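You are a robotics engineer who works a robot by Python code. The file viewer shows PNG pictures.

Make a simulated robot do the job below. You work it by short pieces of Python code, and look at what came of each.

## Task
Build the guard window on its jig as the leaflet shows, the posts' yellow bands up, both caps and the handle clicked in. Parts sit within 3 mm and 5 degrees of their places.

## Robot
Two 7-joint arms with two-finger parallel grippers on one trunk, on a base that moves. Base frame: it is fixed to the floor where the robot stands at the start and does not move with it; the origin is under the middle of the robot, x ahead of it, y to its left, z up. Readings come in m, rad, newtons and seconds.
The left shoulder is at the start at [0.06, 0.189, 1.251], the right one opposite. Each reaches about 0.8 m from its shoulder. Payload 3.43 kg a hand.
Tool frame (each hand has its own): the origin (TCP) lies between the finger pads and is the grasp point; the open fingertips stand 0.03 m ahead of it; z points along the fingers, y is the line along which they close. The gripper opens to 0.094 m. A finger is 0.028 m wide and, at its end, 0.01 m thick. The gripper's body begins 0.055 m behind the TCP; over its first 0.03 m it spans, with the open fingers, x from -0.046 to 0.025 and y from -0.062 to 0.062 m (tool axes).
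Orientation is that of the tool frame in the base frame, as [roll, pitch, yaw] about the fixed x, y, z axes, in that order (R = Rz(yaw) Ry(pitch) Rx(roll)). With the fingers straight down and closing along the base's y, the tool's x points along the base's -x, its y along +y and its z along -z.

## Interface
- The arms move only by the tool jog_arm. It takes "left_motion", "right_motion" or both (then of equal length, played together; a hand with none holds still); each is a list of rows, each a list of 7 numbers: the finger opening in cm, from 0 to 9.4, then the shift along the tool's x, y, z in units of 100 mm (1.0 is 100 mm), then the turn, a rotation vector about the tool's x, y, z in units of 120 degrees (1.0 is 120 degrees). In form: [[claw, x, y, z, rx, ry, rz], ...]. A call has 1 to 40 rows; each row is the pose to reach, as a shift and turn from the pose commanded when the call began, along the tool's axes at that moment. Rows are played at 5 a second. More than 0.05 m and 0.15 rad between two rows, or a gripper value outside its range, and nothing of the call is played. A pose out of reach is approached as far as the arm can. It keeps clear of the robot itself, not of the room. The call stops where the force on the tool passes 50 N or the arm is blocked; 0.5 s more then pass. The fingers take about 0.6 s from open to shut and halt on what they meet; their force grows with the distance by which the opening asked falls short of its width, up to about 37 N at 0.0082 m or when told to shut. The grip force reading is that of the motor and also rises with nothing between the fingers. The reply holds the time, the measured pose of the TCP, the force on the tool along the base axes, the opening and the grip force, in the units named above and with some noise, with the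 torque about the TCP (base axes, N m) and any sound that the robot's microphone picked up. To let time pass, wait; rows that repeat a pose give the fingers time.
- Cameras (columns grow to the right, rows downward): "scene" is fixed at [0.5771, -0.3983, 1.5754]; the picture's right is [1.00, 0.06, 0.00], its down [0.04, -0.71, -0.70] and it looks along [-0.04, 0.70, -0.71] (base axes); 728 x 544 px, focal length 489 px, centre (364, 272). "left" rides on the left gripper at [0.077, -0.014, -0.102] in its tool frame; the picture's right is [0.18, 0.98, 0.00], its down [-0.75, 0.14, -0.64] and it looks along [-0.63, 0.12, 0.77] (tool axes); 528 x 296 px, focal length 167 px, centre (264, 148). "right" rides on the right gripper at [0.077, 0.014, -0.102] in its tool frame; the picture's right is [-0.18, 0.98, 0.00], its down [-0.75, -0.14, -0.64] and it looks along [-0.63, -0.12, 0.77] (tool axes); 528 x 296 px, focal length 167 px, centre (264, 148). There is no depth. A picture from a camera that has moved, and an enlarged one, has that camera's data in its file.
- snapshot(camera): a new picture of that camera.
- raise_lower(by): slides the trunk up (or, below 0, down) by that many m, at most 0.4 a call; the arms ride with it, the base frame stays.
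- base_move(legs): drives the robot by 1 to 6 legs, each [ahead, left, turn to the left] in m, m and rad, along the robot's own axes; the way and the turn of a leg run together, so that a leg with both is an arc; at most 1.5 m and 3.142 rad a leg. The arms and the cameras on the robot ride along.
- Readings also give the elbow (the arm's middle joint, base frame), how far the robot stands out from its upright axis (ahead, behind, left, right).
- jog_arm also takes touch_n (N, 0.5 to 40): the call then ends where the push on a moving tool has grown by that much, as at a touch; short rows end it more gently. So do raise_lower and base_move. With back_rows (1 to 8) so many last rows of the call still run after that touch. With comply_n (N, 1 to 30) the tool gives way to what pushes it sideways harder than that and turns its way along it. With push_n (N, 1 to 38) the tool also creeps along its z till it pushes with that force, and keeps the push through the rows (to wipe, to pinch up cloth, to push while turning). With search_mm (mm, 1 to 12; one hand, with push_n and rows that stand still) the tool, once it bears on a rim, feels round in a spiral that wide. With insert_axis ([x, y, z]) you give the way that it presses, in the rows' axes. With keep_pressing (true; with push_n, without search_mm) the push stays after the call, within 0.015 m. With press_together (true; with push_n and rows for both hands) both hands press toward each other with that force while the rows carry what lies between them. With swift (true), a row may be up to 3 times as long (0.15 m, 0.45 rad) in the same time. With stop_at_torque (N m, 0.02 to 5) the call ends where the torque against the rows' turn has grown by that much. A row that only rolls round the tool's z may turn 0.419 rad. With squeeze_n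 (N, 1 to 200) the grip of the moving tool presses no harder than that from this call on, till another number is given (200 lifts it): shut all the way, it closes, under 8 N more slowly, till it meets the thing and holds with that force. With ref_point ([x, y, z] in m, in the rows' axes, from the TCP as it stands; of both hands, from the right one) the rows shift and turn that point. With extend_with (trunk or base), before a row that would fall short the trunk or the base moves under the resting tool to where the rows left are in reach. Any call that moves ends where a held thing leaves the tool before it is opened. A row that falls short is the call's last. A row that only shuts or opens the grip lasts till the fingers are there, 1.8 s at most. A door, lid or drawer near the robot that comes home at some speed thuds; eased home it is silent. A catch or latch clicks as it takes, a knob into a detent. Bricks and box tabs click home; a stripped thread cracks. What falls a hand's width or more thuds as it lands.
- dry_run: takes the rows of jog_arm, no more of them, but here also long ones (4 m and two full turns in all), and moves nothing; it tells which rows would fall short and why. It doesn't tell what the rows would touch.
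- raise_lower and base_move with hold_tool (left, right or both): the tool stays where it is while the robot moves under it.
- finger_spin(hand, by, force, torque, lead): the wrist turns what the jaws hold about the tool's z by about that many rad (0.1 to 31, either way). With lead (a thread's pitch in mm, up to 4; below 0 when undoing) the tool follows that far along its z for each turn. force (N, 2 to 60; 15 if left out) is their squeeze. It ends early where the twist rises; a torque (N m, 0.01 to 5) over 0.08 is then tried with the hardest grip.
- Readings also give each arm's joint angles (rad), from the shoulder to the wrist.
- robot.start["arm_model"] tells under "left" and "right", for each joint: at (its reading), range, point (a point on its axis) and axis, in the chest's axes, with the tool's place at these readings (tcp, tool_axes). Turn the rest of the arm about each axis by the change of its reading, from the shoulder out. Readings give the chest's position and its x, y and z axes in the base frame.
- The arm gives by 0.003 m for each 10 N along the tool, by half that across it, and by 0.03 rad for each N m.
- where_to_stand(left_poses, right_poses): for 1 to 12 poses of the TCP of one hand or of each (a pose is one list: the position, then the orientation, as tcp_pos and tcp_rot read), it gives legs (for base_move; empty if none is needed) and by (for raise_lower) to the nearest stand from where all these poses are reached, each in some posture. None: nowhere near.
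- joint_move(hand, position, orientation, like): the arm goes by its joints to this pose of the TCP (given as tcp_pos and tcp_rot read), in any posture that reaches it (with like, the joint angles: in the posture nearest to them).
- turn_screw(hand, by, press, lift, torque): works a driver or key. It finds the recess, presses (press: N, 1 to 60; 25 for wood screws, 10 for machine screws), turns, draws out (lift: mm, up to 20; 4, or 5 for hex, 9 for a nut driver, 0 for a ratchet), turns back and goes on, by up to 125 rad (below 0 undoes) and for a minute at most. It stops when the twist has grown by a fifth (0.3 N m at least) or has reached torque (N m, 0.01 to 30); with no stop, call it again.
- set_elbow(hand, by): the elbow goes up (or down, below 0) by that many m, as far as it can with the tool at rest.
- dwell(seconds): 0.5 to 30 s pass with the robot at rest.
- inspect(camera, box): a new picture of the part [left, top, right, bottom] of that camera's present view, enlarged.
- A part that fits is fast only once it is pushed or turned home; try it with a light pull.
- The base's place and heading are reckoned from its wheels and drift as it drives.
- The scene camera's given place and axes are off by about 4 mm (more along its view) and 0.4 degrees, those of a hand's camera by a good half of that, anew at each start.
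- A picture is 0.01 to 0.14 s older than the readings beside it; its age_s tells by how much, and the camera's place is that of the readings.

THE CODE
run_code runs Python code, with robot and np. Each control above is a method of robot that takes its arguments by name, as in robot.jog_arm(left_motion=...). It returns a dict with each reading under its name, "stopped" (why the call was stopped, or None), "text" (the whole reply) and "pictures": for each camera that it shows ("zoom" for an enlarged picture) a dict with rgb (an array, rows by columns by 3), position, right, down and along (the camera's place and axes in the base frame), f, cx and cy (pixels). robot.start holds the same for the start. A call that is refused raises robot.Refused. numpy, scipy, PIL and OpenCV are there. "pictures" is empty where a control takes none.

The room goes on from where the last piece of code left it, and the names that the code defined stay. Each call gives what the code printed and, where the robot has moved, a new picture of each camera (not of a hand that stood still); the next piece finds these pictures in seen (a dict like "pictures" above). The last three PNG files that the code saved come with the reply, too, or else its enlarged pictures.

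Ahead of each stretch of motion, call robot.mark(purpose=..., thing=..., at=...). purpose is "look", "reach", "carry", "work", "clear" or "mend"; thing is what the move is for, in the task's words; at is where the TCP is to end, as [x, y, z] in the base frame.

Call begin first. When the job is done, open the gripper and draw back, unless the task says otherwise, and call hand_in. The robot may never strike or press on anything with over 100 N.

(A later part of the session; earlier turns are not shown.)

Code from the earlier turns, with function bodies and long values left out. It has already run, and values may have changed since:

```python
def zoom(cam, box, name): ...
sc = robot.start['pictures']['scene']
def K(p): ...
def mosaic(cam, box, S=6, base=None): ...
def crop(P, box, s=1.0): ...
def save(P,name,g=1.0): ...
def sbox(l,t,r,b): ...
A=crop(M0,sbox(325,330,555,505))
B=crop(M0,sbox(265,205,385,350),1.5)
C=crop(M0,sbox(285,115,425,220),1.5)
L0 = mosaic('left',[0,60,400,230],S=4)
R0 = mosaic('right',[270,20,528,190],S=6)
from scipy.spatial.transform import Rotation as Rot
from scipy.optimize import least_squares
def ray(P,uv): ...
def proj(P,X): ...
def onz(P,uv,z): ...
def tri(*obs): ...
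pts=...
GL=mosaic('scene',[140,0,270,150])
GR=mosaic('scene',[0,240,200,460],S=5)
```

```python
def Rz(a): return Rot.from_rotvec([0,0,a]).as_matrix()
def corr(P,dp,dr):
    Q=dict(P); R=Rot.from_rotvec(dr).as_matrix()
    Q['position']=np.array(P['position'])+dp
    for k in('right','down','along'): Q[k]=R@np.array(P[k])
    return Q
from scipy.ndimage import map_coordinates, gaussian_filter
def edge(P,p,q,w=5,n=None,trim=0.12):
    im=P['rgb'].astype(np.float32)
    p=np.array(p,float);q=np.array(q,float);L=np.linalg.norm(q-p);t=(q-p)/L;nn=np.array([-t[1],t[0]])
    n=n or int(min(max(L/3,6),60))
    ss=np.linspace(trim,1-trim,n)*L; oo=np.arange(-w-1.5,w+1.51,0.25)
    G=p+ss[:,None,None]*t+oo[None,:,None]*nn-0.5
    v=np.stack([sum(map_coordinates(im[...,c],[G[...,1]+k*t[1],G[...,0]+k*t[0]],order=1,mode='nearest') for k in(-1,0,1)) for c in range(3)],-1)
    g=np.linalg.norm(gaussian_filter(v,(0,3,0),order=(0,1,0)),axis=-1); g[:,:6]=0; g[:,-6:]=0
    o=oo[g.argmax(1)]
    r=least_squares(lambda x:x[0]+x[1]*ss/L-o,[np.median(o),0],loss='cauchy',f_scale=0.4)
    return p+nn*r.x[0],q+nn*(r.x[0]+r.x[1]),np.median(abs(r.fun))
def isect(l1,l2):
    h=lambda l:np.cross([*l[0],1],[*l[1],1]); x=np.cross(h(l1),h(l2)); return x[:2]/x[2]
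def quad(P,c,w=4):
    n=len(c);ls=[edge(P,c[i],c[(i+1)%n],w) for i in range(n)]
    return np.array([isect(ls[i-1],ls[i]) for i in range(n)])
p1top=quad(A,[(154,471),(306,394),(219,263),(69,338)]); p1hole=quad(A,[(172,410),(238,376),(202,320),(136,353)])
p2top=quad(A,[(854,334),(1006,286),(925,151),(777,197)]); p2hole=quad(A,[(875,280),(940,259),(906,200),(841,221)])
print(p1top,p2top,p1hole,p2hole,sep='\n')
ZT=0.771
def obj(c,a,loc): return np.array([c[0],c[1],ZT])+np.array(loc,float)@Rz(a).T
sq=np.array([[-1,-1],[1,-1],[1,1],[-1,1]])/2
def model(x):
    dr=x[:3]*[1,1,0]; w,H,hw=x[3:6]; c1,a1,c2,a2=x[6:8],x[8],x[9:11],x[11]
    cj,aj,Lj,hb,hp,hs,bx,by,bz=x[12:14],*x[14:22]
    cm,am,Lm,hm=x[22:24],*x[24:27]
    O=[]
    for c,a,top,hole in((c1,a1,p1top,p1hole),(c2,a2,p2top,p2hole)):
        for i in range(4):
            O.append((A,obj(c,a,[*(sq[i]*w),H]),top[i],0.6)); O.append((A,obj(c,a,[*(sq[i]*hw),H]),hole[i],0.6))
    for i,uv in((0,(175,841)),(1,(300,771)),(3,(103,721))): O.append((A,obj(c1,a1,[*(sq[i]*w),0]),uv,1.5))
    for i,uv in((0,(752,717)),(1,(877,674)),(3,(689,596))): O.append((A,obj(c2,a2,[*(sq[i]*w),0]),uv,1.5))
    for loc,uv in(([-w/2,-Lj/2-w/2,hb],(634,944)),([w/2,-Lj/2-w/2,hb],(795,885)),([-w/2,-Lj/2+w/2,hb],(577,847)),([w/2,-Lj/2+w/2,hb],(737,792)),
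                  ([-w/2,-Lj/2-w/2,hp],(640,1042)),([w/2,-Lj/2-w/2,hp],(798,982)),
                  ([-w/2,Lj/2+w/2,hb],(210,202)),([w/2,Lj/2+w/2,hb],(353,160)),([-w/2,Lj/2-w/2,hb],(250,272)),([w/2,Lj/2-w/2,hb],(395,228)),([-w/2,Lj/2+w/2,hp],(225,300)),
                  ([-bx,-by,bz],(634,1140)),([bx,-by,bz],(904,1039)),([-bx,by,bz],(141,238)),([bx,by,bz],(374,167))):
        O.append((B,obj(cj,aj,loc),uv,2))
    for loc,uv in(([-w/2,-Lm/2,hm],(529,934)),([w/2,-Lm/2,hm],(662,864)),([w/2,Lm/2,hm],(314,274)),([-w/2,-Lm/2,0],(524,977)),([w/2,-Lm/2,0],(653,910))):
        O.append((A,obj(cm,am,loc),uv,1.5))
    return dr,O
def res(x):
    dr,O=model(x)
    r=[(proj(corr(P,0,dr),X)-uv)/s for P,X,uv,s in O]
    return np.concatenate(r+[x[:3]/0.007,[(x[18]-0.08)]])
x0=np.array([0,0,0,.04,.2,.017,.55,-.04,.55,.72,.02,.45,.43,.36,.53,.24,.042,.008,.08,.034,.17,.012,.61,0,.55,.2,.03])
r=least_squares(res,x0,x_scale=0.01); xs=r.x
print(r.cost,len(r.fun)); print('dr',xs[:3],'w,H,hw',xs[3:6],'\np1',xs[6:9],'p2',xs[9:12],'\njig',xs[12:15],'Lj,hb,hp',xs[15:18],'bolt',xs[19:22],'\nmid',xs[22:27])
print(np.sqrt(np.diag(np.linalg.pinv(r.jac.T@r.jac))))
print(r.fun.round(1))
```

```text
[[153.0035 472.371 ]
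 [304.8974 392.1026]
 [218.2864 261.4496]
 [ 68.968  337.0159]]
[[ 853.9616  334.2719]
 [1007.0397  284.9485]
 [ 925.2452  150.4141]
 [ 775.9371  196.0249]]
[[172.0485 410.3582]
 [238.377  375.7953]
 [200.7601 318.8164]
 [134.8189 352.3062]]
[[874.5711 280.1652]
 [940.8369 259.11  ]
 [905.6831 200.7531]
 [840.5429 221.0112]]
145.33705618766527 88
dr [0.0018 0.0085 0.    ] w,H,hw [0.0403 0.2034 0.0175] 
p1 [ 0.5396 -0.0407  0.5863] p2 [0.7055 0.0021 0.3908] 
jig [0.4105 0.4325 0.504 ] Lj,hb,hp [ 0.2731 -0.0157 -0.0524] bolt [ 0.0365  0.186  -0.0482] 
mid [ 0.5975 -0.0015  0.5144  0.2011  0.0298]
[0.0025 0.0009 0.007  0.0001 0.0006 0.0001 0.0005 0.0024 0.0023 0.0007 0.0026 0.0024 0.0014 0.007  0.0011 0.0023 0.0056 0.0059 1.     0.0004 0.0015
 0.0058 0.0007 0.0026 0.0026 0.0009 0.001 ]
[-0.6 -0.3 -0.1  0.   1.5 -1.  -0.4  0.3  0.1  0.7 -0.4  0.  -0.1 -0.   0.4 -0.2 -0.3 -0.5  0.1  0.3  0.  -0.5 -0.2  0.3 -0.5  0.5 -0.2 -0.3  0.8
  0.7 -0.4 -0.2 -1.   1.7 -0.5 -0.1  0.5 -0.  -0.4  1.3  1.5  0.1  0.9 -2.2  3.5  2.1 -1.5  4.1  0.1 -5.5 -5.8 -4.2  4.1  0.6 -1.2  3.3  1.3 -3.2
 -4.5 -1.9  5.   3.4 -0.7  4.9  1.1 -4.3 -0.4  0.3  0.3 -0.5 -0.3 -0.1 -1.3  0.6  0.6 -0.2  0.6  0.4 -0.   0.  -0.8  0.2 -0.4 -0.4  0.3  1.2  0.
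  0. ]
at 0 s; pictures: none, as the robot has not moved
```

```python
def model(x):
    dr=x[:3]; w,H,hw=x[3:6]; c1,a1,c2,a2=x[6:8],x[8],x[9:11],x[11]
    cj,aj,Lj,hb,hp,zt,bx,by,bz=x[12:14],*x[14:22]
    cm,am,Lm,hm=x[22:24],*x[24:27]
    Ac,Bc,Cc=[corr(P,x[27:30],dr) for P in(A,B,C)]; Lc=corr(L0,x[30:33],x[33:36]); Rc=corr(R0,x[36:39],x[39:42])
    ob=lambda c,a,loc: np.array([c[0],c[1],zt])+np.array(loc,float)@Rz(a).T
    O=[]
    for c,a,top,hole in((c1,a1,p1top,p1hole),(c2,a2,p2top,p2hole)):
        for i in range(4):
            O.append((Ac,ob(c,a,[*(sq[i]*w),H]),top[i],0.6)); O.append((Ac,ob(c,a,[*(sq[i]*hw),H]),hole[i],0.6))
    for i,uv in((0,(175,841)),(1,(300,771)),(3,(103,721))): O.append((Ac,ob(c1,a1,[*(sq[i]*w),0]),uv,1.5))
    for i,uv in((0,(752,717)),(1,(877,674)),(3,(689,596))): O.append((Ac,ob(c2,a2,[*(sq[i]*w),0]),uv,1.5))
    O+=[(Rc,ob(c1,a1,[*(sq[0]*w),0]),(144,621),2),(Rc,ob(c1,a1,[*(sq[3]*w),0]),(207,573),2),(Rc,ob(c1,a1,[*(sq[0]*w),H]),(222,913),2),(Lc,ob(c1,a1,[*(sq[3]*w),0]),(254,237),2)]
    for P,loc,uv in((Bc,[-w/2,-Lj/2-w/2,hb],(634,944)),(Bc,[w/2,-Lj/2-w/2,hb],(795,885)),(Bc,[-w/2,-Lj/2+w/2,hb],(562,823)),
                  (Bc,[-w/2,-Lj/2-w/2,hp],(640,1042)),(Bc,[w/2,-Lj/2-w/2,hp],(798,982)),
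                  (Bc,[-w/2,Lj/2+w/2,hb],(210,202)),(Bc,[w/2,Lj/2+w/2,hb],(353,160)),(Bc,[-w/2,Lj/2-w/2,hb],(262,294)),(Bc,[w/2,Lj/2-w/2,hb],(407,248)),(Bc,[-w/2,Lj/2+w/2,hp],(225,300)),
                  (Bc,[-bx,-by,bz],(634,1140)),(Bc,[bx,-by,bz],(904,1039)),(Bc,[-bx,by,bz],(141,238)),(Bc,[bx,by,bz],(374,167)),
                  (Rc,[-bx,-by,bz],(741,427)),(Rc,[bx,-by,bz],(780,533)),(Lc,[-bx,-by,bz],(574,256)),(Lc,[-bx,by,bz],(1015,101)),(Lc,[bx,by,bz],(1051,194)),
                  (Rc,[-w/2,-Lj/2-w/2,hb],(874,436)),(Rc,[w/2,-Lj/2-w/2,hb],(893,503)),(Rc,[-w/2,-Lj/2-w/2,hp],(821,406)),(Lc,[-w/2,Lj/2+w/2,hb],(977,156)),(Lc,[w/2,Lj/2+w/2,hb],(1001,211))):
        O.append((P,ob(cj,aj,loc),uv,2))
    for loc,uv in(([-w/2,-Lm/2,hm],(529,934)),([w/2,-Lm/2,hm],(662,864)),([w/2,Lm/2,hm],(314,274)),([-w/2,-Lm/2,0],(524,977)),([w/2,-Lm/2,0],(653,910))):
        O.append((Ac,ob(cm,am,loc),uv,1.5))
    ex=[]
    for k in('hole1','hole2','yp1','yp2'):
        ob2=[(Cc,pts[k][0][1]),(Lc,pts[k][1][1])]; X,_=tri(*ob2)
        O+=[(P,X,uv,2) for P,uv in ob2]
    return O,(Ac,Bc,Cc,Lc,Rc)
def res(x):
    O,_=model(x)
    r=[(proj(P,X)-uv)/s for P,X,uv,s in O]
    return np.concatenate(r+[x[:3]/0.006,x[27:30]/0.005,x[30:33]/.0025,x[33:36]/.004,x[36:39]/.0025,x[39:42]/.004])
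x0=np.r_[0,0,0,.04,.2,.017,.55,-.04,.55,.72,.02,.45,.43,.36,.53,.24,.042,.008,.771,.034,.17,.012,.61,0,.55,.2,.03,np.zeros(15)]
r=least_squares(res,x0,x_scale=0.01,loss='soft_l1'); xs=r.x
print(r.cost,len(r.fun)); print('dr',xs[:3],'w,H,hw',xs[3:6],'\np1',xs[6:9],'p2',xs[9:12],'\njig',xs[12:15],'Lj,hb,hp,zt',xs[15:19],'bolt',xs[19:22],'\nmid',xs[22:27],'\ncams',xs[27:])
print(np.sqrt(np.diag(np.linalg.pinv(r.jac.T@r.jac))))
print(r.fun.round(1))
_,(Ac,Bc,Cc,Lc,Rc)=model(xs); ZT=xs[18]; AJ=xs[14]
uvf=lambda X:(Rz(-AJ)@np.r_[X[:2],X[2] if len(X)>2 else 0])
scc=corr(sc,xs[27:30],xs[:3])
for n,X in dict(p1=xs[6:8],p2=xs[9:11],jig=xs[12:14],mid=xs[22:24],cap2=onz(Ac,(1228,452),ZT+.02),cap1=onz(Ac,(750,176),ZT+.02),handle=onz(Ac,(505,170),ZT+.055),
   top=onz(Cc,(885,679),ZT+.03),yel=(tri((Cc,(109,213)),(Lc,(1561,225)))[0]+tri((Cc,(372,573)),(Lc,(1204,320)))[0])/2,
   clr1=tri((Cc,(311,80)),(Lc,(1573,342)))[0],clr2=tri((Cc,(598,423)),(Lc,(1230,423)))[0],
   tl=onz(scc,(203,168),ZT),tn=onz(scc,(367,543),ZT),lf1=onz(scc,(386.5,239),ZT),lf2=onz(scc,(501,367),ZT)).items(): print(n,X,uvf(X))
for z in (1.0,1.03,1.06): print(uvf(onz(scc,(449.5,124),z)),uvf(onz(scc,(605,238),z)))
```

```text
18.48142490693727 144
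dr [-0.0036  0.0084  0.0092] w,H,hw [0.0396 0.2021 0.0172] 
p1 [ 0.5406 -0.0429  0.5957] p2 [0.7033 0.0005 0.4002] 
jig [0.4224 0.3594 0.5144] Lj,hb,hp,zt [0.2402 0.0445 0.0103 0.7782] bolt [0.0332 0.1687 0.0147] 
mid [ 0.5973 -0.0042  0.5247  0.1976  0.0297] 
cams [ 0.0035  0.0072 -0.0022  0.001   0.0005 -0.0003  0.0023 -0.0005 -0.0008 -0.0022 -0.0019  0.0008  0.003   0.0011 -0.0013]
[0.0021 0.0011 0.0035 0.0003 0.0018 0.0001 0.0033 0.0031 0.0044 0.0041 0.0032 0.0044 0.0028 0.0025 0.0036 0.0017 0.0016 0.0016 0.0041 0.0003 0.0012
 0.0015 0.0036 0.0031 0.0044 0.0016 0.0011 0.004  0.0049 0.0034 0.0024 0.0025 0.0021 0.0029 0.0034 0.0033 0.0027 0.0031 0.0021 0.0032 0.0037 0.0036]
[-0.4  0.1 -0.   0.2  1.4 -0.9 -0.5  0.3  0.   0.3 -0.4 -0.   0.1 -0.1  0.5 -0.1 -0.3 -0.1  0.2  0.4 -0.  -0.3 -0.2  0.4 -0.3 -0.  -0.  -0.5  1.
  0.5 -0.1 -0.3 -0.7  1.2 -0.5 -0.5  1.  -0.4 -1.2  1.2  0.5 -0.   0.3 -2.2 -0.1 -0.1 -0.4 -0.1 -0.5 -0.1  0.  -0.1 -1.1  0.2 -0.3 -0.1  0.6  0.2
 -0.3 -0.4  0.  -0.1  0.3  0.2 -0.1 -0.4  0.1 -0.4 -0.1  0.1  0.4 -0.   0.2  1.   0.5 -0.1 -0.   0.1 -1.1  0.5  2.5  0.4  1.5  0.2  0.1 -0.3  0.3
 -0.1  0.2  0.7 -0.1 -0.4 -0.4  0.5 -0.8 -0.4 -0.4 -0.1  0.1  0.7  0.8 -0.2  0.5  0.4  0.  -0.  -0.7  0.2 -0.7 -0.4 -0.1  0.  -0.  -0.1 -0.1  0.1
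 -0.  -0.  -0.2  0.2  0.1 -0.   0.4 -0.6 -0.2 -0.4 -0.6  1.4  1.5  0.7  1.4 -0.4  0.4  0.2 -0.1  0.6 -0.1 -0.2 -0.9 -0.8  0.3  0.7  0.3 -0.3]
p1 [ 0.5406 -0.0429] [ 0.4495 -0.3034  0.    ]
p2 [0.7033 0.0005] [ 0.6125 -0.3456  0.    ]
jig [0.4224 0.3594] [0.5445 0.1051 0.    ]
mid [ 0.5973 -0.0042] [ 0.5179 -0.2975  0.    ]
cap2 [0.8323 0.0545 0.7982] [ 0.7514 -0.362   0.7982]
cap1 [0.6992 0.1415 0.7982] [ 0.6783 -0.2208  0.7982]
handle [0.6207 0.115  0.8332] [ 0.597  -0.2053  0.8332]
top [0.5526 0.6487 0.8082] [0.8003 0.2929 0.8082]
yel [0.3556 0.7249 0.8514] [0.6662 0.4561 0.8514]
clr1 [0.3636 0.8527 0.8795] [0.7361 0.5634 0.8795]
clr2 [0.47   0.6664 0.8806] [0.7371 0.3489 0.8806]
tl [0.0302 0.7671 0.7782] [0.4037 0.653  0.7782]
tn [ 0.5633 -0.1758  0.7782] [ 0.4039 -0.4302  0.7782]
lf1 [0.5673 0.4941 0.7782] [0.737  0.1511 0.7782]
lf2 [0.7979 0.1439 0.7782] [ 0.7655 -0.2673  0.7782]
[0.9314 0.2224 1.    ] [ 0.9616 -0.2307  1.    ]
[0.8991 0.178  1.03  ] [ 0.9276 -0.2514  1.03  ]
[0.8667 0.1336 1.06  ] [ 0.8937 -0.2721  1.06  ]
at 0 s; pictures: none, as the robot has not moved
```

```python
AM=robot.start['arm_model']
def fk(h,q):
    m=AM[h]; T=np.eye(4); P=[]
    for i in range(7):
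        p=np.array(m['point'][i]); a=np.array(m['axis'][i]); a=a/np.linalg.norm(a)
        P.append(T[:3,:3]@p+T[:3,3])
        R=Rot.from_rotvec(a*(q[i]-m['at'][i])).as_matrix(); E=np.eye(4);E[:3,:3]=R;E[:3,3]=p-R@p; T=T@E
    return T[:3,:3]@m['tcp']+T[:3,3], T[:3,:3]@np.array(m['tool_axes']).T, np.array(P)
RD=np.diag([-1.,1,-1])
def ik(h,p,R):
    m=AM[h]; rg=np.array(m['range']); q0=np.array(m['at'])
    s=np.array(m['point'][0]); az=np.arctan2(p[1]-s[1],p[0]-s[0]); psi=np.arctan2(-R[0,1],R[1,1]); sg=1 if h=='left' else -1
    q0[0]=sg*az; q0[6]=np.clip(sg*(psi-az),-2.9,2.9)
    def f(q):
        t,Rr,_=fk(h,q); return np.r_[t-p,Rot.from_matrix(Rr@R.T).as_rotvec()*0.3,1e-4*(q-q0)]
    r=least_squares(f,q0,bounds=(rg[:,0]+.05,rg[:,1]-.05)); return r.x,np.linalg.norm(r.fun[:6])
u0,v0=0.25,0.06
for h,n,u,v,z,psi in [('right','p1',.45,-.303,.96,5),('right','p1up',.45,-.303,1.05,5),('right','L',.5445,.225,1.06,90),('right','R',.5445,-.015,1.06,90),('right','Rup',.5445,-.015,1.12,90),('right','mid',.518,-.2975,.81,90),('right','cap2',.751,-.362,.81,30),('right','C',.5445,.13,.9,90),
   ('left','yel',.666,.43,.86,-90),('left','clr',.737,.43,.88,-90),('left','top',.80,.293,.81,0),('left','C',.5445,.08,.88,-90),('left','Cup',.5445,.08,1.14,-90)]:
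    q,e=ik(h,np.array([u-u0,v-v0,z-1.25]),Rz(np.radians(psi))@RD); print(n,q.round(2),round(e,4))
print(uvf(np.array([0,0,0])))
th=AJ; d=(Rz(AJ)@[u0,v0,0])[:2]
V=np.array([[np.sin(th)/th,-(1-np.cos(th))/th],[(1-np.cos(th))/th,np.sin(th)/th]]); leg=np.linalg.solve(V,d); print(d,leg)
def W(u,v,z): return Rz(AJ)@np.array([u,v,z])
def pose(u,v,z,psi): return [*W(u,v,z),*Rot.from_matrix(Rz(AJ+np.radians(psi))@RD).as_euler('xyz')]
print(robot.where_to_stand(left_poses=[pose(.737,.43,.88,-90),pose(.8,.293,.81,0),pose(.5445,.08,.88,-90),pose(.5445,.08,1.14,-90)],right_poses=[pose(.45,-.303,.96,5),pose(.5445,.225,1.06,90),pose(.5445,-.015,1.06,90),pose(.751,-.362,.81,30),pose(.518,-.2975,.81,90)])['text'])
```

```text
p1 [ 0.89  0.42  0.67  2.17  0.01 -0.12 -0.99] 0.0
p1up [ 0.89  0.1   0.55  2.31 -0.01  0.19 -0.97] 0.0
L [-0.99  0.64  0.18  1.67 -0.    0.65 -0.59] 0.0
R [-0.45  0.19  0.44  2.22 -0.    0.29 -1.11] 0.0
Rup [-0.46  0.03  0.36  2.23 -0.    0.52 -1.11] 0.0
mid [ 0.68  1.07  0.54  1.77  0.01 -0.23 -2.25] 0.0
cap2 [ 0.48  1.49  0.17  0.86 -0.    0.62 -1.01] 0.0
C [-0.84  0.86  0.41  1.75 -0.    0.13 -0.73] 0.0
yel [ 0.47  1.03  0.42  1.43  0.    0.26 -2.05] 0.0
clr [ 0.4   1.09  0.4   1.14  0.    0.52 -1.97] 0.0
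top [ 0.09  1.45  0.22  0.87  0.    0.6  -0.09] 0.0
C [-0.62  0.74  0.69  1.77 -0.02 -0.05 -0.93] 0.0
Cup [-0.62 -0.02  0.46  2.04  0.    0.66 -0.95] 0.0
[0. 0. 0.]
[0.1881 0.1752] [0.229 0.123]
legs: [[0.225, 0.225, 0.0], [0.0, 0.0, 0.524]]
by: -0.1
at 0 s; pictures: scene
```

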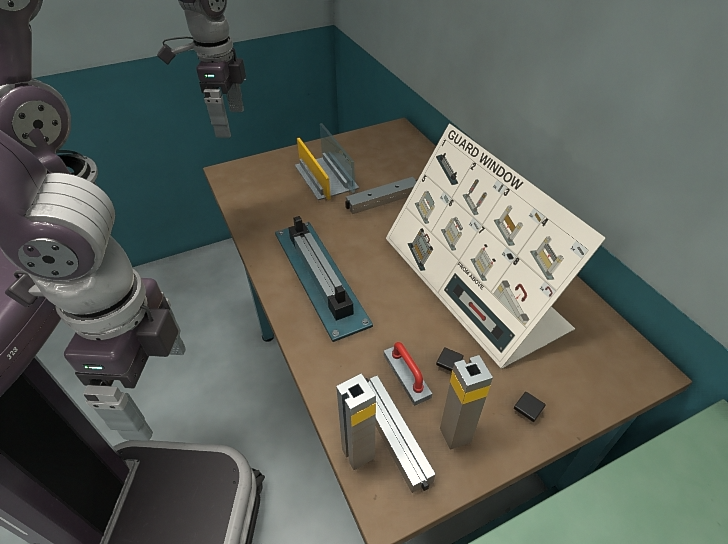

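```python
u0,v0=0.26,0.07
d=(Rz(AJ)@[u0,v0,0])[:2]; leg=np.linalg.solve(V,d)
robot.mark(purpose="reach",thing="the jig and the guard window's parts",at=list(W(u0+0.325,v0-0.125,1.1235)))
r=robot.base_move(legs=[[leg[0],leg[1],AJ]])
print(r['text']); last=r
print(uvf(np.r_[r['robot x, y, heading'][:2],0]))
```

```text
time_s: 2.4
left_tcp_pos: [0.1765, 0.7497, 1.0997]
left_tcp_rot: [-3.138, -0.002, -2.652]
left_wrist_force: [-0.7, 0.2, -0.8]
left_moment: [0.0, -0.01, 0.01]
left_width: 0.0941
left_finger_force: 0.1
left_joint angles: [1.051, 0.283, 0.394, 1.836, 0.0, 0.63, -1.051]
left_elbow: [0.1682, 0.5581, 1.5083]
right_tcp_pos: [0.5476, 0.2391, 1.1226]
right_tcp_rot: [-3.139, -0.002, -2.649]
right_wrist_force: [-0.4, -0.1, -0.2]
right_moment: [0.01, 0.03, 0.0]
right_width: 0.0938
right_finger_force: 0.0
right_joint angles: [-0.234, 0.077, 0.309, 2.215, -0.002, 0.543, 0.236]
right_elbow: [0.4198, 0.1273, 1.5449]
trunk travel left (down, up): [-0.823, 0.167]
robot x, y, heading: [0.1988, 0.1937, 0.494]
stands out: [0.377, 0.263, 0.563, 0.266]
chest position: [0.202, 0.1965, 1.2498]
chest axes: [[0.8819, 0.4714, -0.0016], [-0.4714, 0.8819, -0.0017], [0.0006, 0.0023, 1.0]]
[0.2684 0.0708 0.    ]
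at 2 s; pictures: scene, right, left
```

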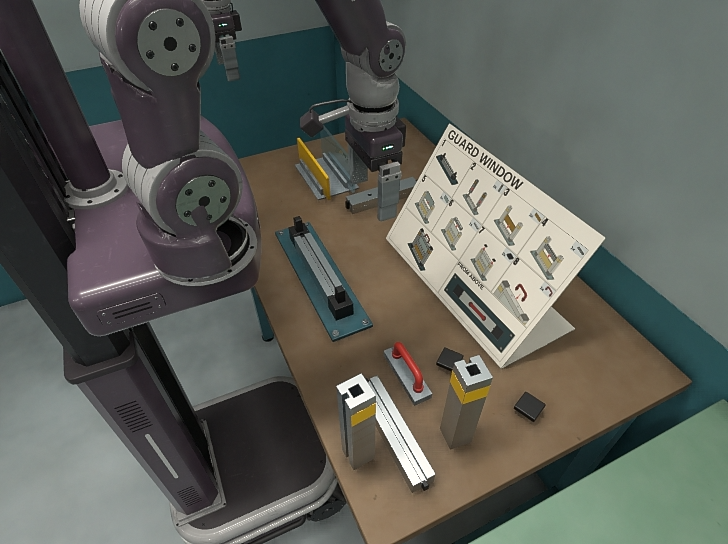

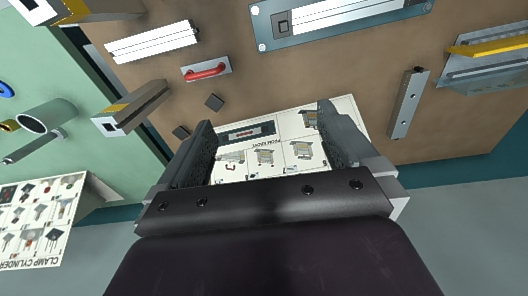

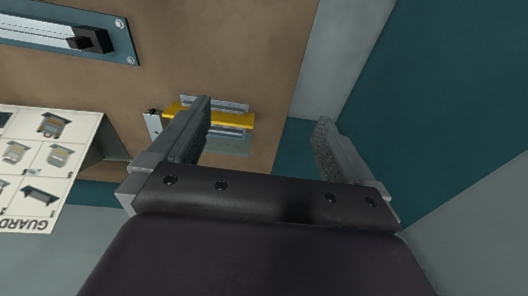

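```python
import time
t0=time.time()
for i in range(4):
    s=robot.snapshot(camera='right'); p=s['pictures']['right']; print(p['position'],p['along'],p['right'])
print(s.keys(), s['text'], time.time()-t0)
R1=mosaic('right',[0,0,528,148]); L1=mosaic('left',[0,0,264,165])
save(crop(R1,[0,0,1500,888]),'a.png',.8); save(crop(R1,[1450,0,3168,888]),'b.png',.8); save(L1,'c.png',.8)
print(time.time()-t0)
```

```text
[0.4734 0.2163 1.225 ] [ 0.611   0.1889 -0.7688] [-0.2998  0.954  -0.0039]
[0.4734 0.2163 1.225 ] [ 0.611   0.1889 -0.7688] [-0.2998  0.954  -0.0039]
[0.4734 0.2163 1.225 ] [ 0.611   0.1889 -0.7688] [-0.2998  0.954  -0.0039]
[0.4734 0.2163 1.225 ] [ 0.611   0.1889 -0.7688] [-0.2998  0.954  -0.0039]
dict_keys(['stopped', 'text', 'taken', 'pictures']) taken 1.0104036331176758
17.56277370452881
at 2 s; pictures: a.png, b.png, c.png
```

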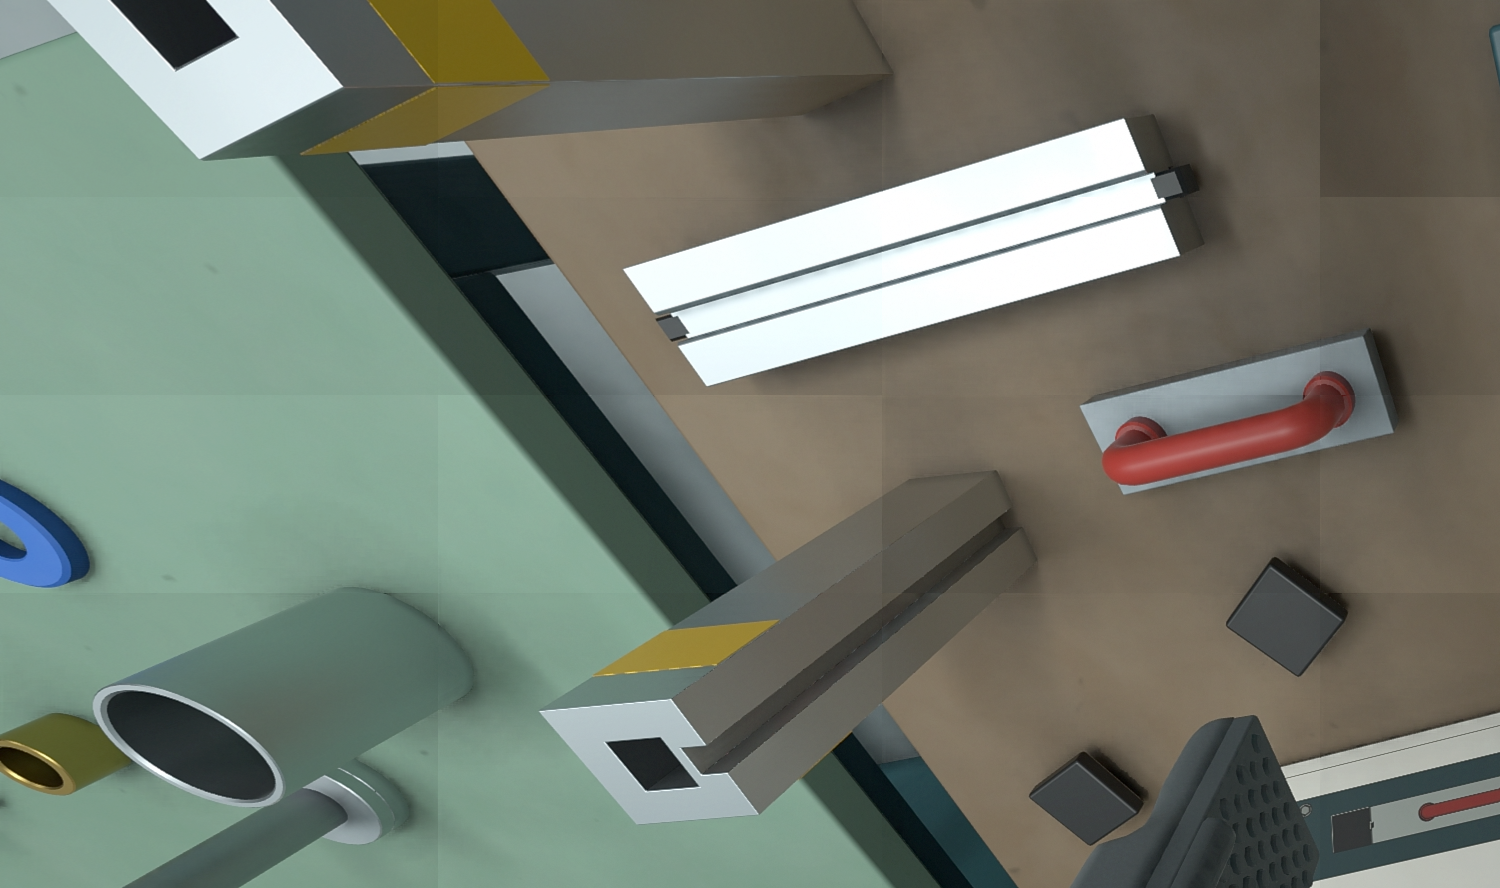

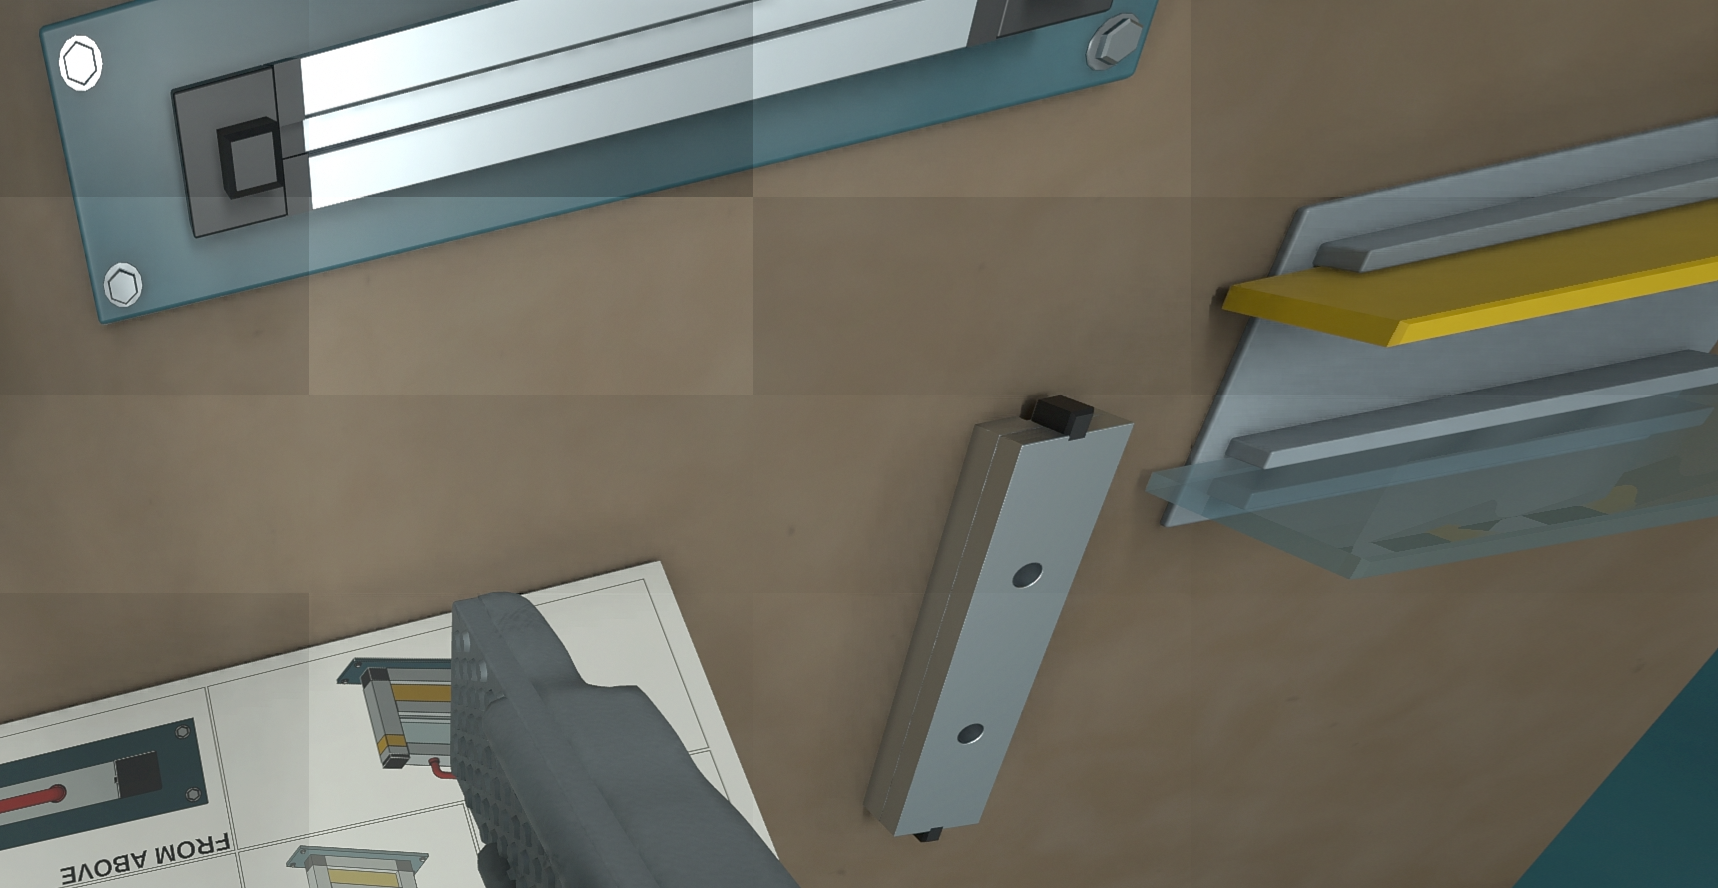

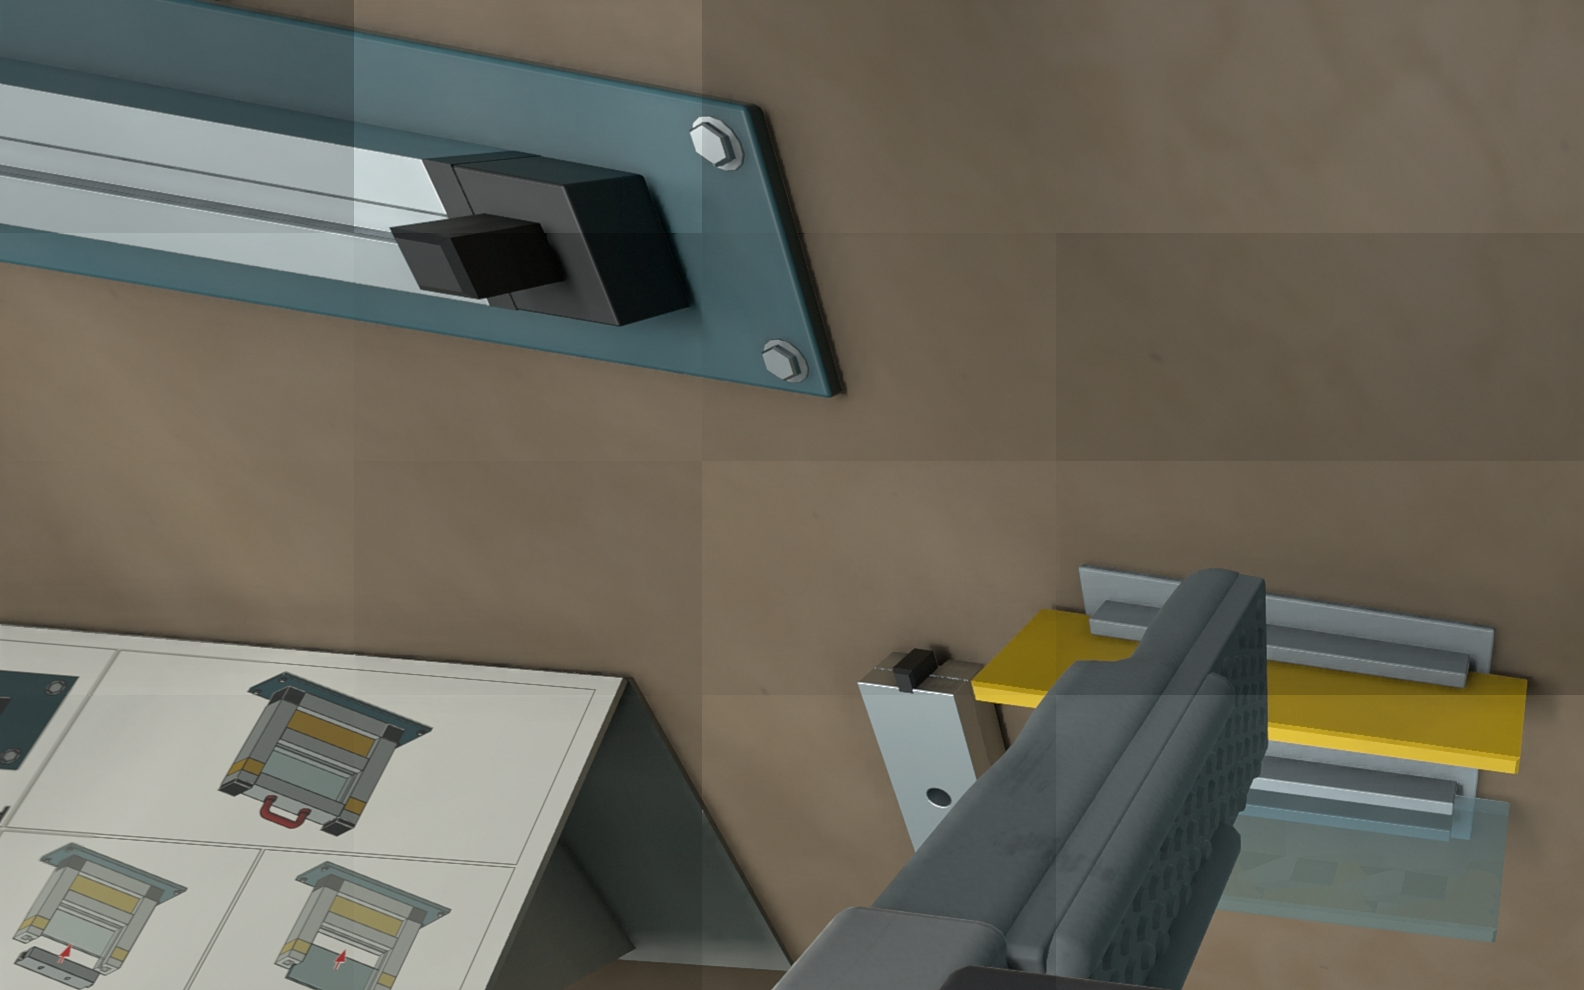

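```python
AJ=float(AJ); RT=Rz(-AJ)
def toT(P):
    Q=dict(P)
    for k in('position','right','down','along'): Q[k]=RT@np.array(P[k])
    return Q
def toolT(r,h): return RT@np.array(r[h+'_tcp_pos']), RT@Rot.from_euler('xyz',r[h+'_tcp_rot']).as_matrix()
def camR(P): return np.stack([P['right'],P['down'],P['along']],1)
for h,rr,P in(('right',robot.start,R0),('right',last,R1),('left',robot.start,L0),('left',last,L1)):
    p,R=toolT(rr,h);Q=toT(P);print(R.T@(Q['position']-p),(R.T@camR(Q)).T.ravel())
PAR={};PRI={}
def par(n,v,s=None):
    PAR[n]=np.atleast_1d(np.array(v,float)); PRI[n]=(PAR[n].copy(),np.broadcast_to(np.array(s if s is not None else 0.2,float),PAR[n].shape))
par('scene',np.zeros(6),[.015,.015,.005,.006,.006,.02]); par('left',np.zeros(6),[.002]*3+[.004]*3); par('right',np.zeros(6),[.002]*3+[.004]*3); par('odo',np.zeros(3),[.01,.01,.02])
for n,v in dict(zt=.776,w=.04,H=.204,hw=.0174,gw=.011,gd=.009,Lj=.242,hb=.044,hp=.008,bx=.0335,by=.17,bz=.014,sw=.016,st=.012,sh=.04,Lm=.2,hm=.03,ht=.03,hd=.082,Lp=.216,tp=.008,hy=.075,hc=.1,sl=.13,sb=.036,sz=.014,cw=.04,ch=.022).items(): par(n,v)
for n,v in dict(p1=[.4495,-.3034,.08],p2=[.6125,-.3456,-.114],jig=[.5445,.105,0],mid=[.518,-.2975,.01],top=[.8,.293,0],yel=[.67,.456,0],clr=[.74,.456,0],stand=[.597,-.205,0],cap1=[.678,-.22,.6],cap2=[.751,-.362,.4]).items(): par(n,v)
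PIC={};OBS=[];LOBS=[]
def addpic(n,P,cam,start=False):
    PIC[n]=(toT(P),cam,start)
    if cam!='scene': par('n_'+n,np.zeros(6),[.0002]*3+[.0005]*3)
def cpic(n,p=None):
    p=p or PAR; P,cam,start=PIC[n]
    if cam=='scene': return corr(P,p['scene'][:3],p['scene'][3:])
    Rc=camR(P); e=p[cam]+p.get('n_'+n,0); Q=corr(P,Rc@e[:3],Rc@e[3:])
    if start:
        o=p['odo']; Q=corr(Q,Rz(o[2])@Q['position']-Q['position']+[o[0],o[1],0],[0,0,o[2]])
    return Q
def envof(p): return {k:v[0] for k,v in p.items() if len(v)==1}
def frame(o,p):
    c=p[o]
    if len(c)==3: return np.array([c[0],c[1],p['zt'][0]]),Rz(c[2])
    return c[:3],Rot.from_rotvec([c[3],c[4],0]).as_matrix()@Rz(c[5])
def wpt(o,e,p=None):
    p=p or PAR; t,R=frame(o,p); return t+R@np.array(eval(e,envof(p)),float)
def ob(pic,o,lst,s=1.2,off=(0,0),k=1):
    for e,uv in lst: OBS.append((pic,o,compile(e,e,'eval'),np.array(uv,float)/k+off,s))
def resid(p):
    cams={n:cpic(n,p) for n in {o[0] for o in OBS}|{o[0] for o in LOBS}}; env=envof(p); fr={o:frame(o,p) for o in {o[1] for o in OBS}|{o[1] for o in LOBS}}
    out=[]
    for pic,o,e,uv,s in OBS:
        t,R=fr[o]; out.append((proj(cams[pic],t+R@np.array(eval(e,env),float))-uv)/s)
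    for pic,o,e,uvs,s in LOBS:
        t,R=fr[o]; a,b=proj(cams[pic],t+np.array(eval(e,env),float)@R.T); d=(b-a)/np.hypot(*(b-a)); out.append((uvs-a)@[-d[1],d[0]]/s)
    return np.concatenate(out)
SD={}
def solve(free=None,show=None,thr=2.5):
    ks=free or list(PAR); idx=np.cumsum([0]+[len(PAR[k]) for k in ks])
    def un(x): return {**PAR,**{k:x[idx[i]:idx[i+1]] for i,k in enumerate(ks)}}
    m=np.concatenate([PRI[k][0] for k in ks]); s=np.concatenate([PRI[k][1] for k in ks])
    def f(x):
        r=resid(un(x)); return np.r_[np.sign(r)*np.sqrt(4*np.log1p(r*r/4)),(x-m)/s]
    r=least_squares(f,np.concatenate([PAR[k] for k in ks]),x_scale=.01,max_nfev=25,ftol=1e-4)
    PAR.update(un(r.x)); sd=np.sqrt(np.diag(np.linalg.inv(r.jac.T@r.jac)))
    for i,k in enumerate(ks): SD[k]=sd[idx[i]:idx[i+1]]
    rr=resid(PAR).reshape(-1,2); print('rms',np.sqrt((rr**2).mean()).round(2),'n',len(rr))
    for o,e in zip(OBS+LOBS,rr):
        if abs(e).max()>thr: print(' out',o[0],o[1],o[2].co_filename,(e*o[4]).round(1))
    for k in (show if show is not None else ks):
        if not k.startswith('n_') or show: print(k,PAR[k],'+-',SD.get(k))
addpic('A',A,'scene');addpic('B',B,'scene');addpic('C',C,'scene');addpic('R0',R0,'right',True);addpic('L0',L0,'left',True);addpic('R1',R1,'right');addpic('L1',L1,'left')
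def sqe(w,z,l=None): l=l or w; return [f'-{w}/2,-{l}/2,{z}',f'{w}/2,-{l}/2,{z}',f'{w}/2,{l}/2,{z}',f'-{w}/2,{l}/2,{z}']
TOP,HOLE,BOT=sqe('w','H'),sqe('hw','H'),sqe('w','0')
ob('A','p1',list(zip(TOP,p1top))+list(zip(HOLE,p1hole)),.6); ob('A','p2',list(zip(TOP,p2top))+list(zip(HOLE,p2hole)),.6)
ob('A','p1',[(BOT[0],(175,841)),(BOT[1],(300,771)),(BOT[3],(103,721))],1.5); ob('A','p2',[(BOT[0],(752,717)),(BOT[1],(877,674)),(BOT[3],(689,596))],1.5)
ob('R0','p1',[(BOT[0],(144,621)),(TOP[0],(222,913))],2); ob('L0','p1',[(BOT[3],(254,237))],2)
ob('R1','p1',[(TOP[1],(202,160)),(TOP[2],(343,88)),(HOLE[1],(176,70)),(HOLE[2],(239,37)),(BOT[2],(891,73))])
ob('R1','p2',list(zip(TOP,quad(R1,[(540,712),(637,824),(759,814),(671,699)],3)))+list(zip(HOLE,quad(R1,[(606,741),(647,792),(699,787),(659,737)],3))),.7)
ob('R1','p2',[(BOT[0],(909,479)),(BOT[3],(996,470)),(BOT[2],(1036,561))],2)
J=lambda a,b,z:f'{a}*w/2,{"Lj/2+w/2" if b==2 else "Lj/2-w/2" if b==1 else "-Lj/2+w/2" if b==-1 else "-Lj/2-w/2"},{z}'
ob('B','jig',[(J(-1,-2,'hb'),(634,944)),(J(1,-2,'hb'),(795,885)),(J(-1,-1,'hb'),(562,823)),(J(-1,-2,'hp'),(640,1042)),(J(1,-2,'hp'),(798,982)),(J(-1,2,'hb'),(210,202)),(J(1,2,'hb'),(353,160)),(J(-1,1,'hb'),(262,294)),(J(1,1,'hb'),(407,248)),
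  ('-bx,-by,bz',(634,1140)),('bx,-by,bz',(904,1039)),('-bx,by,bz',(141,238)),('bx,by,bz',(374,167)),
  ('-sw/2,-Lj/2-sw/2,hb',(661,888)),('sw/2,-Lj/2-sw/2,hb',(725,865)),('-sw/2,Lj/2-sw/2,hb',(288,249)),('sw/2,Lj/2-sw/2,hb',(347,231))],2)
ob('R0','jig',[('-bx,-by,bz',(744,427)),('bx,-by,bz',(783,533)),(J(-1,-2,'hb'),(874,436)),(J(1,-2,'hb'),(893,503)),(J(-1,-2,'hp'),(821,406)),(J(-1,-1,'hb'),(989,371))],1.5)
ob('L0','jig',[('-bx,-by,bz',(573,256)),('-bx,by,bz',(1015,101)),('bx,by,bz',(1051,194)),(J(-1,2,'hb'),(977,156)),(J(1,2,'hb'),(1001,211)),(J(-1,1,'hb'),(917,176))],1.5)
ob('R1','jig',[('-bx,-by,bz',(80,63)),('bx,-by,bz',(123,286)),('bx,by,bz',(1121,42)),(J(-1,-2,'hb'),(171,90)),(J(1,-2,'hb'),(194,238)),(J(-1,-1,'hb'),(301,58)),(J(1,-1,'hb'),(313,209)),(J(1,1,'hb'),(967,47)),
  ('-st/2,-Lj/2-st/2,hb+sh',(230,140)),('st/2,-Lj/2-st/2,hb+sh',(236,192)),('st/2,-Lj/2+st/2,hb+sh',(277,182)),('-st/2,-Lj/2+st/2,hb+sh',(272,130))],off=(1450,0))
ob('L1','jig',[('-bx,by,bz',(710,143)),('bx,by,bz',(780,361)),(J(-1,1,'hb'),(422,159)),(J(-1,2,'hb'),(565,185)),(J(1,2,'hb'),(619,326)),(J(-1,2,'hp'),(643,175)),(J(1,2,'hp'),(692,305)),
  ('-st/2,Lj/2+st/2,hb+sh',(440,245)),('st/2,Lj/2+st/2,hb+sh',(463,293)),('-st/2,Lj/2-st/2,hb+sh',(396,238)),('st/2,Lj/2-st/2,hb+sh',(420,287))])
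MT=sqe('w','hm','Lm');MB=sqe('w','0','Lm')
ob('A','mid',[(MT[0],(529,934)),(MT[1],(662,864)),(MT[2],(314,274)),(MB[0],(524,977)),(MB[1],(653,910))],1.5)
ob('R1','mid',[(MT[0],(623,269)),(MT[1],(707,386)),(MT[2],(1180,255)),(MT[3],(1124,118))])
TT=sqe('Lm','ht','w')
ob('C','top',[('-hd/2,0,ht',(762,716)),('hd/2,0,ht',(1008,642)),(TT[0],(606,812)),(TT[3],(547,736)),(TT[2],(1148,556)),('-Lm/2,-w/2,0',(610,891))],2)
ob('L0','top',[('-hd/2,0,ht',(1149,392)),('hd/2,0,ht',(1171,454))]); ob('L1','top',[('-hd/2,0,ht',(938.5,797.5)),(TT[0],(858,683)),(TT[3],(953,695))])
ob('R1','top',[('-hd/2,0,ht',(1027.5,575)),('hd/2,0,ht',(971,733.5)),(TT[0],(1022,446)),(TT[3],(1134,423)),(TT[1],(894,836)),(TT[2],(979,823))],off=(1450,0))
YT=sqe('tp','hy','Lp');CT=sqe('tp','hc','Lp')
ob('C','yel',[(YT[3],(109,212)),(YT[0],(372,573)),(YT[1],(398,567)),(YT[2],(131,205))],2.5)
ob('L1','yel',[(YT[3],(1520,761)),(YT[2],(1518,773)),(YT[1],(976,700))],2); ob('R1','yel',[(YT[1],(1389,347)),(YT[0],(1401,321))],2,off=(1450,0))
ob('C','clr',[(CT[3],(311,79)),(CT[2],(333,73)),(CT[0],(598,423)),(CT[1],(623,417))],2.5); ob('L1','clr',[(CT[2],(1495,941))],2); ob('R1','clr',[(CT[1],(1351,580))],2,off=(1450,0))
ST=sqe('sb','sz','sl')
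ob('A','stand',[(ST[3],(353,126)),(ST[0],(539,428)),(ST[1],(644,380))],2); ob('R1','stand',[(ST[0],(1080,405)),(ST[1],(1123,495)),(ST[2],(1394,432)),(ST[3],(1364,335))],1.5)
CP=sqe('cw','ch')
ob('A','cap2',[(CP[0],(1257,541)),(CP[1],(1326,447)),(CP[2],(1205,366)),(CP[3],(1132,457))],3); ob('R1','cap2',[(CP[0],(1028,796)),(CP[1],(1089,846)),(CP[2],(1139,809)),(CP[3],(1079,756))],2)
ob('A','cap1',[(CP[1],(834,152)),(CP[2],(718,102)),(CP[3],(668,192))],3); ob('R1','cap1',[(CP[0],(1225,623)),(CP[1],(1298,677)),(CP[2],(1344,620)),(CP[3],(1270,562))],2)
t0=time.time();solve();print(time.time()-t0)
```

```text
[ 0.0763  0.0151 -0.1034] [-0.1849  0.9827 -0.0008 -0.753  -0.1423 -0.6425 -0.6315 -0.1183  0.7664]
[ 0.0764  0.0147 -0.1023] [-0.187   0.9824  0.001  -0.7544 -0.1429 -0.6406 -0.6292 -0.1205  0.7679]
[ 0.0762 -0.0138 -0.102 ] [ 0.1832  0.9831 -0.0011 -0.7539  0.1397 -0.6419 -0.6308  0.1184  0.7668]
[ 0.0779 -0.0143 -0.1023] [ 0.1857  0.9826 -0.0005 -0.754   0.1423 -0.6412 -0.6299  0.1195  0.7674]
rms 0.65 n 156
 out A p2 -w/2,w/2,0 [ 0.9 -5. ]
scene [ 0.0085  0.0007 -0.0049  0.0034  0.0073  0.0078] +- [0.0027 0.0042 0.0022 0.0007 0.0006 0.0026]
left [ 0.0006  0.0007  0.0003 -0.0022  0.0044 -0.0002] +- [0.0019 0.0016 0.0015 0.0021 0.0025 0.0022]
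right [-0.0009 -0.0002 -0.0009  0.0006 -0.0006  0.0019] +- [0.0019 0.0016 0.0015 0.0009 0.0018 0.0021]
odo [ 0.002   0.002  -0.0051] +- [0.0015 0.0018 0.002 ]
zt [0.7755] +- [0.0027]
w [0.0398] +- [0.0002]
H [0.2009] +- [0.001]
hw [0.0173] +- [0.0001]
gw [0.011] +- [0.2]
gd [0.009] +- [0.2]
Lj [0.2416] +- [0.0011]
hb [0.0452] +- [0.0005]
hp [0.0107] +- [0.0006]
bx [0.0333] +- [0.0002]
by [0.1693] +- [0.0008]
bz [0.0149] +- [0.0005]
sw [0.0156] +- [0.0004]
st [0.0124] +- [0.0002]
sh [0.0352] +- [0.0004]
Lm [0.1984] +- [0.001]
hm [0.0293] +- [0.0005]
ht [0.0293] +- [0.0006]
hd [0.0806] +- [0.0007]
Lp [0.2163] +- [0.0011]
tp [0.0075] +- [0.0004]
hy [0.0739] +- [0.0008]
hc [0.1025] +- [0.0011]
sl [0.1205] +- [0.0008]
sb [0.0361] +- [0.0005]
sz [0.0153] +- [0.0007]
cw [0.0396] +- [0.0004]
ch [0.0204] +- [0.0007]
p1 [ 0.4534 -0.3047  0.081 ] +- [0.002  0.0028 0.0034]
p2 [ 0.6171 -0.3473 -0.1162] +- [0.0021 0.003  0.0033]
jig [ 0.5493  0.1045 -0.0021] +- [0.0016 0.0016 0.0027]
mid [ 0.522  -0.299   0.0082] +- [0.002  0.0028 0.0029]
top [0.8079 0.2947 0.0071] +- [0.0022 0.0017 0.0033]
yel [ 0.6759  0.4575 -0.0011] +- [0.0019 0.0019 0.0037]
clr [0.7464 0.4573 0.0018] +- [0.0022 0.0021 0.0042]
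stand [ 0.5993 -0.2078 -0.0007] +- [0.0019 0.0025 0.0045]
cap1 [ 0.6837 -0.2219  0.6069] +- [0.0021 0.0026 0.0137]
cap2 [ 0.7562 -0.3644  0.3804] +- [0.0024 0.0032 0.0135]
2.334810495376587
at 2 s; pictures: none, as the robot has not moved
```

```python
HE={'right':[],'left':[]}
def he_add(h,rr,P):
    p,R=toolT(rr,h);Q=toT(P);HE[h].append((R.T@(Q['position']-p),R.T@camR(Q)))
for h,rr,P in(('right',robot.start,R0),('right',last,R1),('left',robot.start,L0),('left',last,L1)): he_add(h,rr,P)
def he(h):
    Mx=np.diag([1.,-1,1]);Mc=np.diag([-1.,1,1]); o='left' if h=='right' else 'right'
    l=HE[h]+[(Mx@p,Mx@R@Mc) for p,R in HE[o]]
    return np.mean([p for p,R in l],0),Rot.from_matrix([R for p,R in l]).mean().as_matrix()
HEF={h:he(h) for h in HE}
def tool_of(Q,h):
    t,Rh=HEF[h]; R=Rot.from_matrix(camR(Q)).as_matrix()@Rh.T; return Q['position']-R@t,R
def now(h): return tool_of(toT(robot.snapshot(camera=h)['pictures'][h]),h)
def Rpsi(a): return Rz(a)@RD
def desc(R):
    psi=np.arctan2(-R[0,1],R[1,1]); return np.r_[Rot.from_matrix(R@Rpsi(psi).T).as_rotvec()[:2],psi]
GRIP={'left':9.4,'right':9.4}
def path(h,wps,R1_=None,g=None,v=0.22,w=0.68,rad=0.05,rot=(0,1),gs=(0,1),start=None,tr=0.5):
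    p0,R0_=start or now(h); R1_=R0_ if R1_ is None else R1_; g=GRIP[h] if g is None else g
    Pw=[p0]+[np.array(x,float) for x in wps]; D=[Pw[0]]
    for i in range(1,len(Pw)-1):
        a,b,c=Pw[i-1:i+2]; la,lc=np.linalg.norm(a-b),np.linalg.norm(c-b); rr=rad[i-1] if np.ndim(rad) else rad
        s=b+(a-b)/la*min(rr,la*(.9 if i==1 else .5)); e=b+(c-b)/lc*min(rr,lc*(.9 if i==len(Pw)-2 else .5))
        D+=[(1-t)**2*s+2*t*(1-t)*b+t*t*e for t in np.linspace(0,1,12)]
    D=np.array(D+[Pw[-1]]); S=np.r_[0,np.cumsum(np.linalg.norm(np.diff(D,axis=0),axis=1))]; L=max(S[-1],1e-9)
    rv=Rot.from_matrix(R0_.T@R1_).as_rotvec(); ang=np.linalg.norm(rv)
    Tc=max(L/v,ang/w/(rot[1]-rot[0]),1e-3); ta=min(tr,np.sqrt(Tc*tr)); T=Tc+tr if Tc>=tr else 2*ta; n=max(int(np.ceil(T*5)),1)
    tt=np.linspace(0,T,400); vel=np.minimum(1,np.minimum(tt,T-tt)/ta); cs=np.cumsum(vel); cs/=cs[-1]
    rows=[]
    for i in range(1,n+1):
        s=np.interp(T*i/n,tt,cs); p=np.array([np.interp(s*L,S,D[:,k]) for k in range(3)])
        fr=np.clip((s-rot[0])/(rot[1]-rot[0]),0,1); fg=np.clip((s-gs[0])/(gs[1]-gs[0]),0,1)
        rows.append([float(x) for x in (GRIP[h]+(g-GRIP[h])*fg,*(R0_.T@(p-p0)*10),*(rv*fr/np.radians(120)))])
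    return rows
LOG=[]
def play(h,rows,**kw):
    global last
    d=rows if isinstance(rows,dict) else {h:rows}
    r=robot.jog_arm(**{k+'_motion':v for k,v in d.items()},**kw); last=r; LOG.append({k:v for k,v in r.items() if k!='pictures'})
    known=('time_s','left_','right_','trunk tr','robot x','stands out','chest ')
    ex=[l for l in r['text'].split('\n') if not l.startswith(known) or 'mean' in l]
    for k in d:
        GRIP[k]=d[k][-1][0]
        P=robot.snapshot(camera=k)['pictures'][k]; he_add(k,r,P); p,R=tool_of(toT(P),k)
        print(k,'t',r['time_s'],'pos',p,'tilt/psi',desc(R),'read',toolT(r,k)[0],'F',(RT@r[k+'_wrist_force']).round(1),'M',(RT@r[k+'_moment']).round(2),'w',r[k+'_width'],'gf',r[k+'_finger_force'])
    print('  stopped:',r['stopped'],ex); return r
def mark(purpose,thing,at): robot.mark(purpose=purpose,thing=thing,at=[round(float(x),4) for x in W(*at)])
def dry(h,rows): print(robot.dry_run(**{h+'_motion':rows})['text'])
p1=PAR['p1']; ztop=PAR['zt'][0]+PAR['H'][0]
tgt=[p1[0],p1[1],ztop+0.05]
print(now('right')[0],desc(now('right')[1]))
rows=path('right',[[.52,-.27,1.08],tgt],Rpsi(p1[2]),g=7.0,rad=.1); print(len(rows)); dry('right',rows)
```

```text
[ 0.5945 -0.0612  1.1223] [-0.0028  0.0033 -0.0236]
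10
every row is in reach
at 2 s; pictures: scene
```

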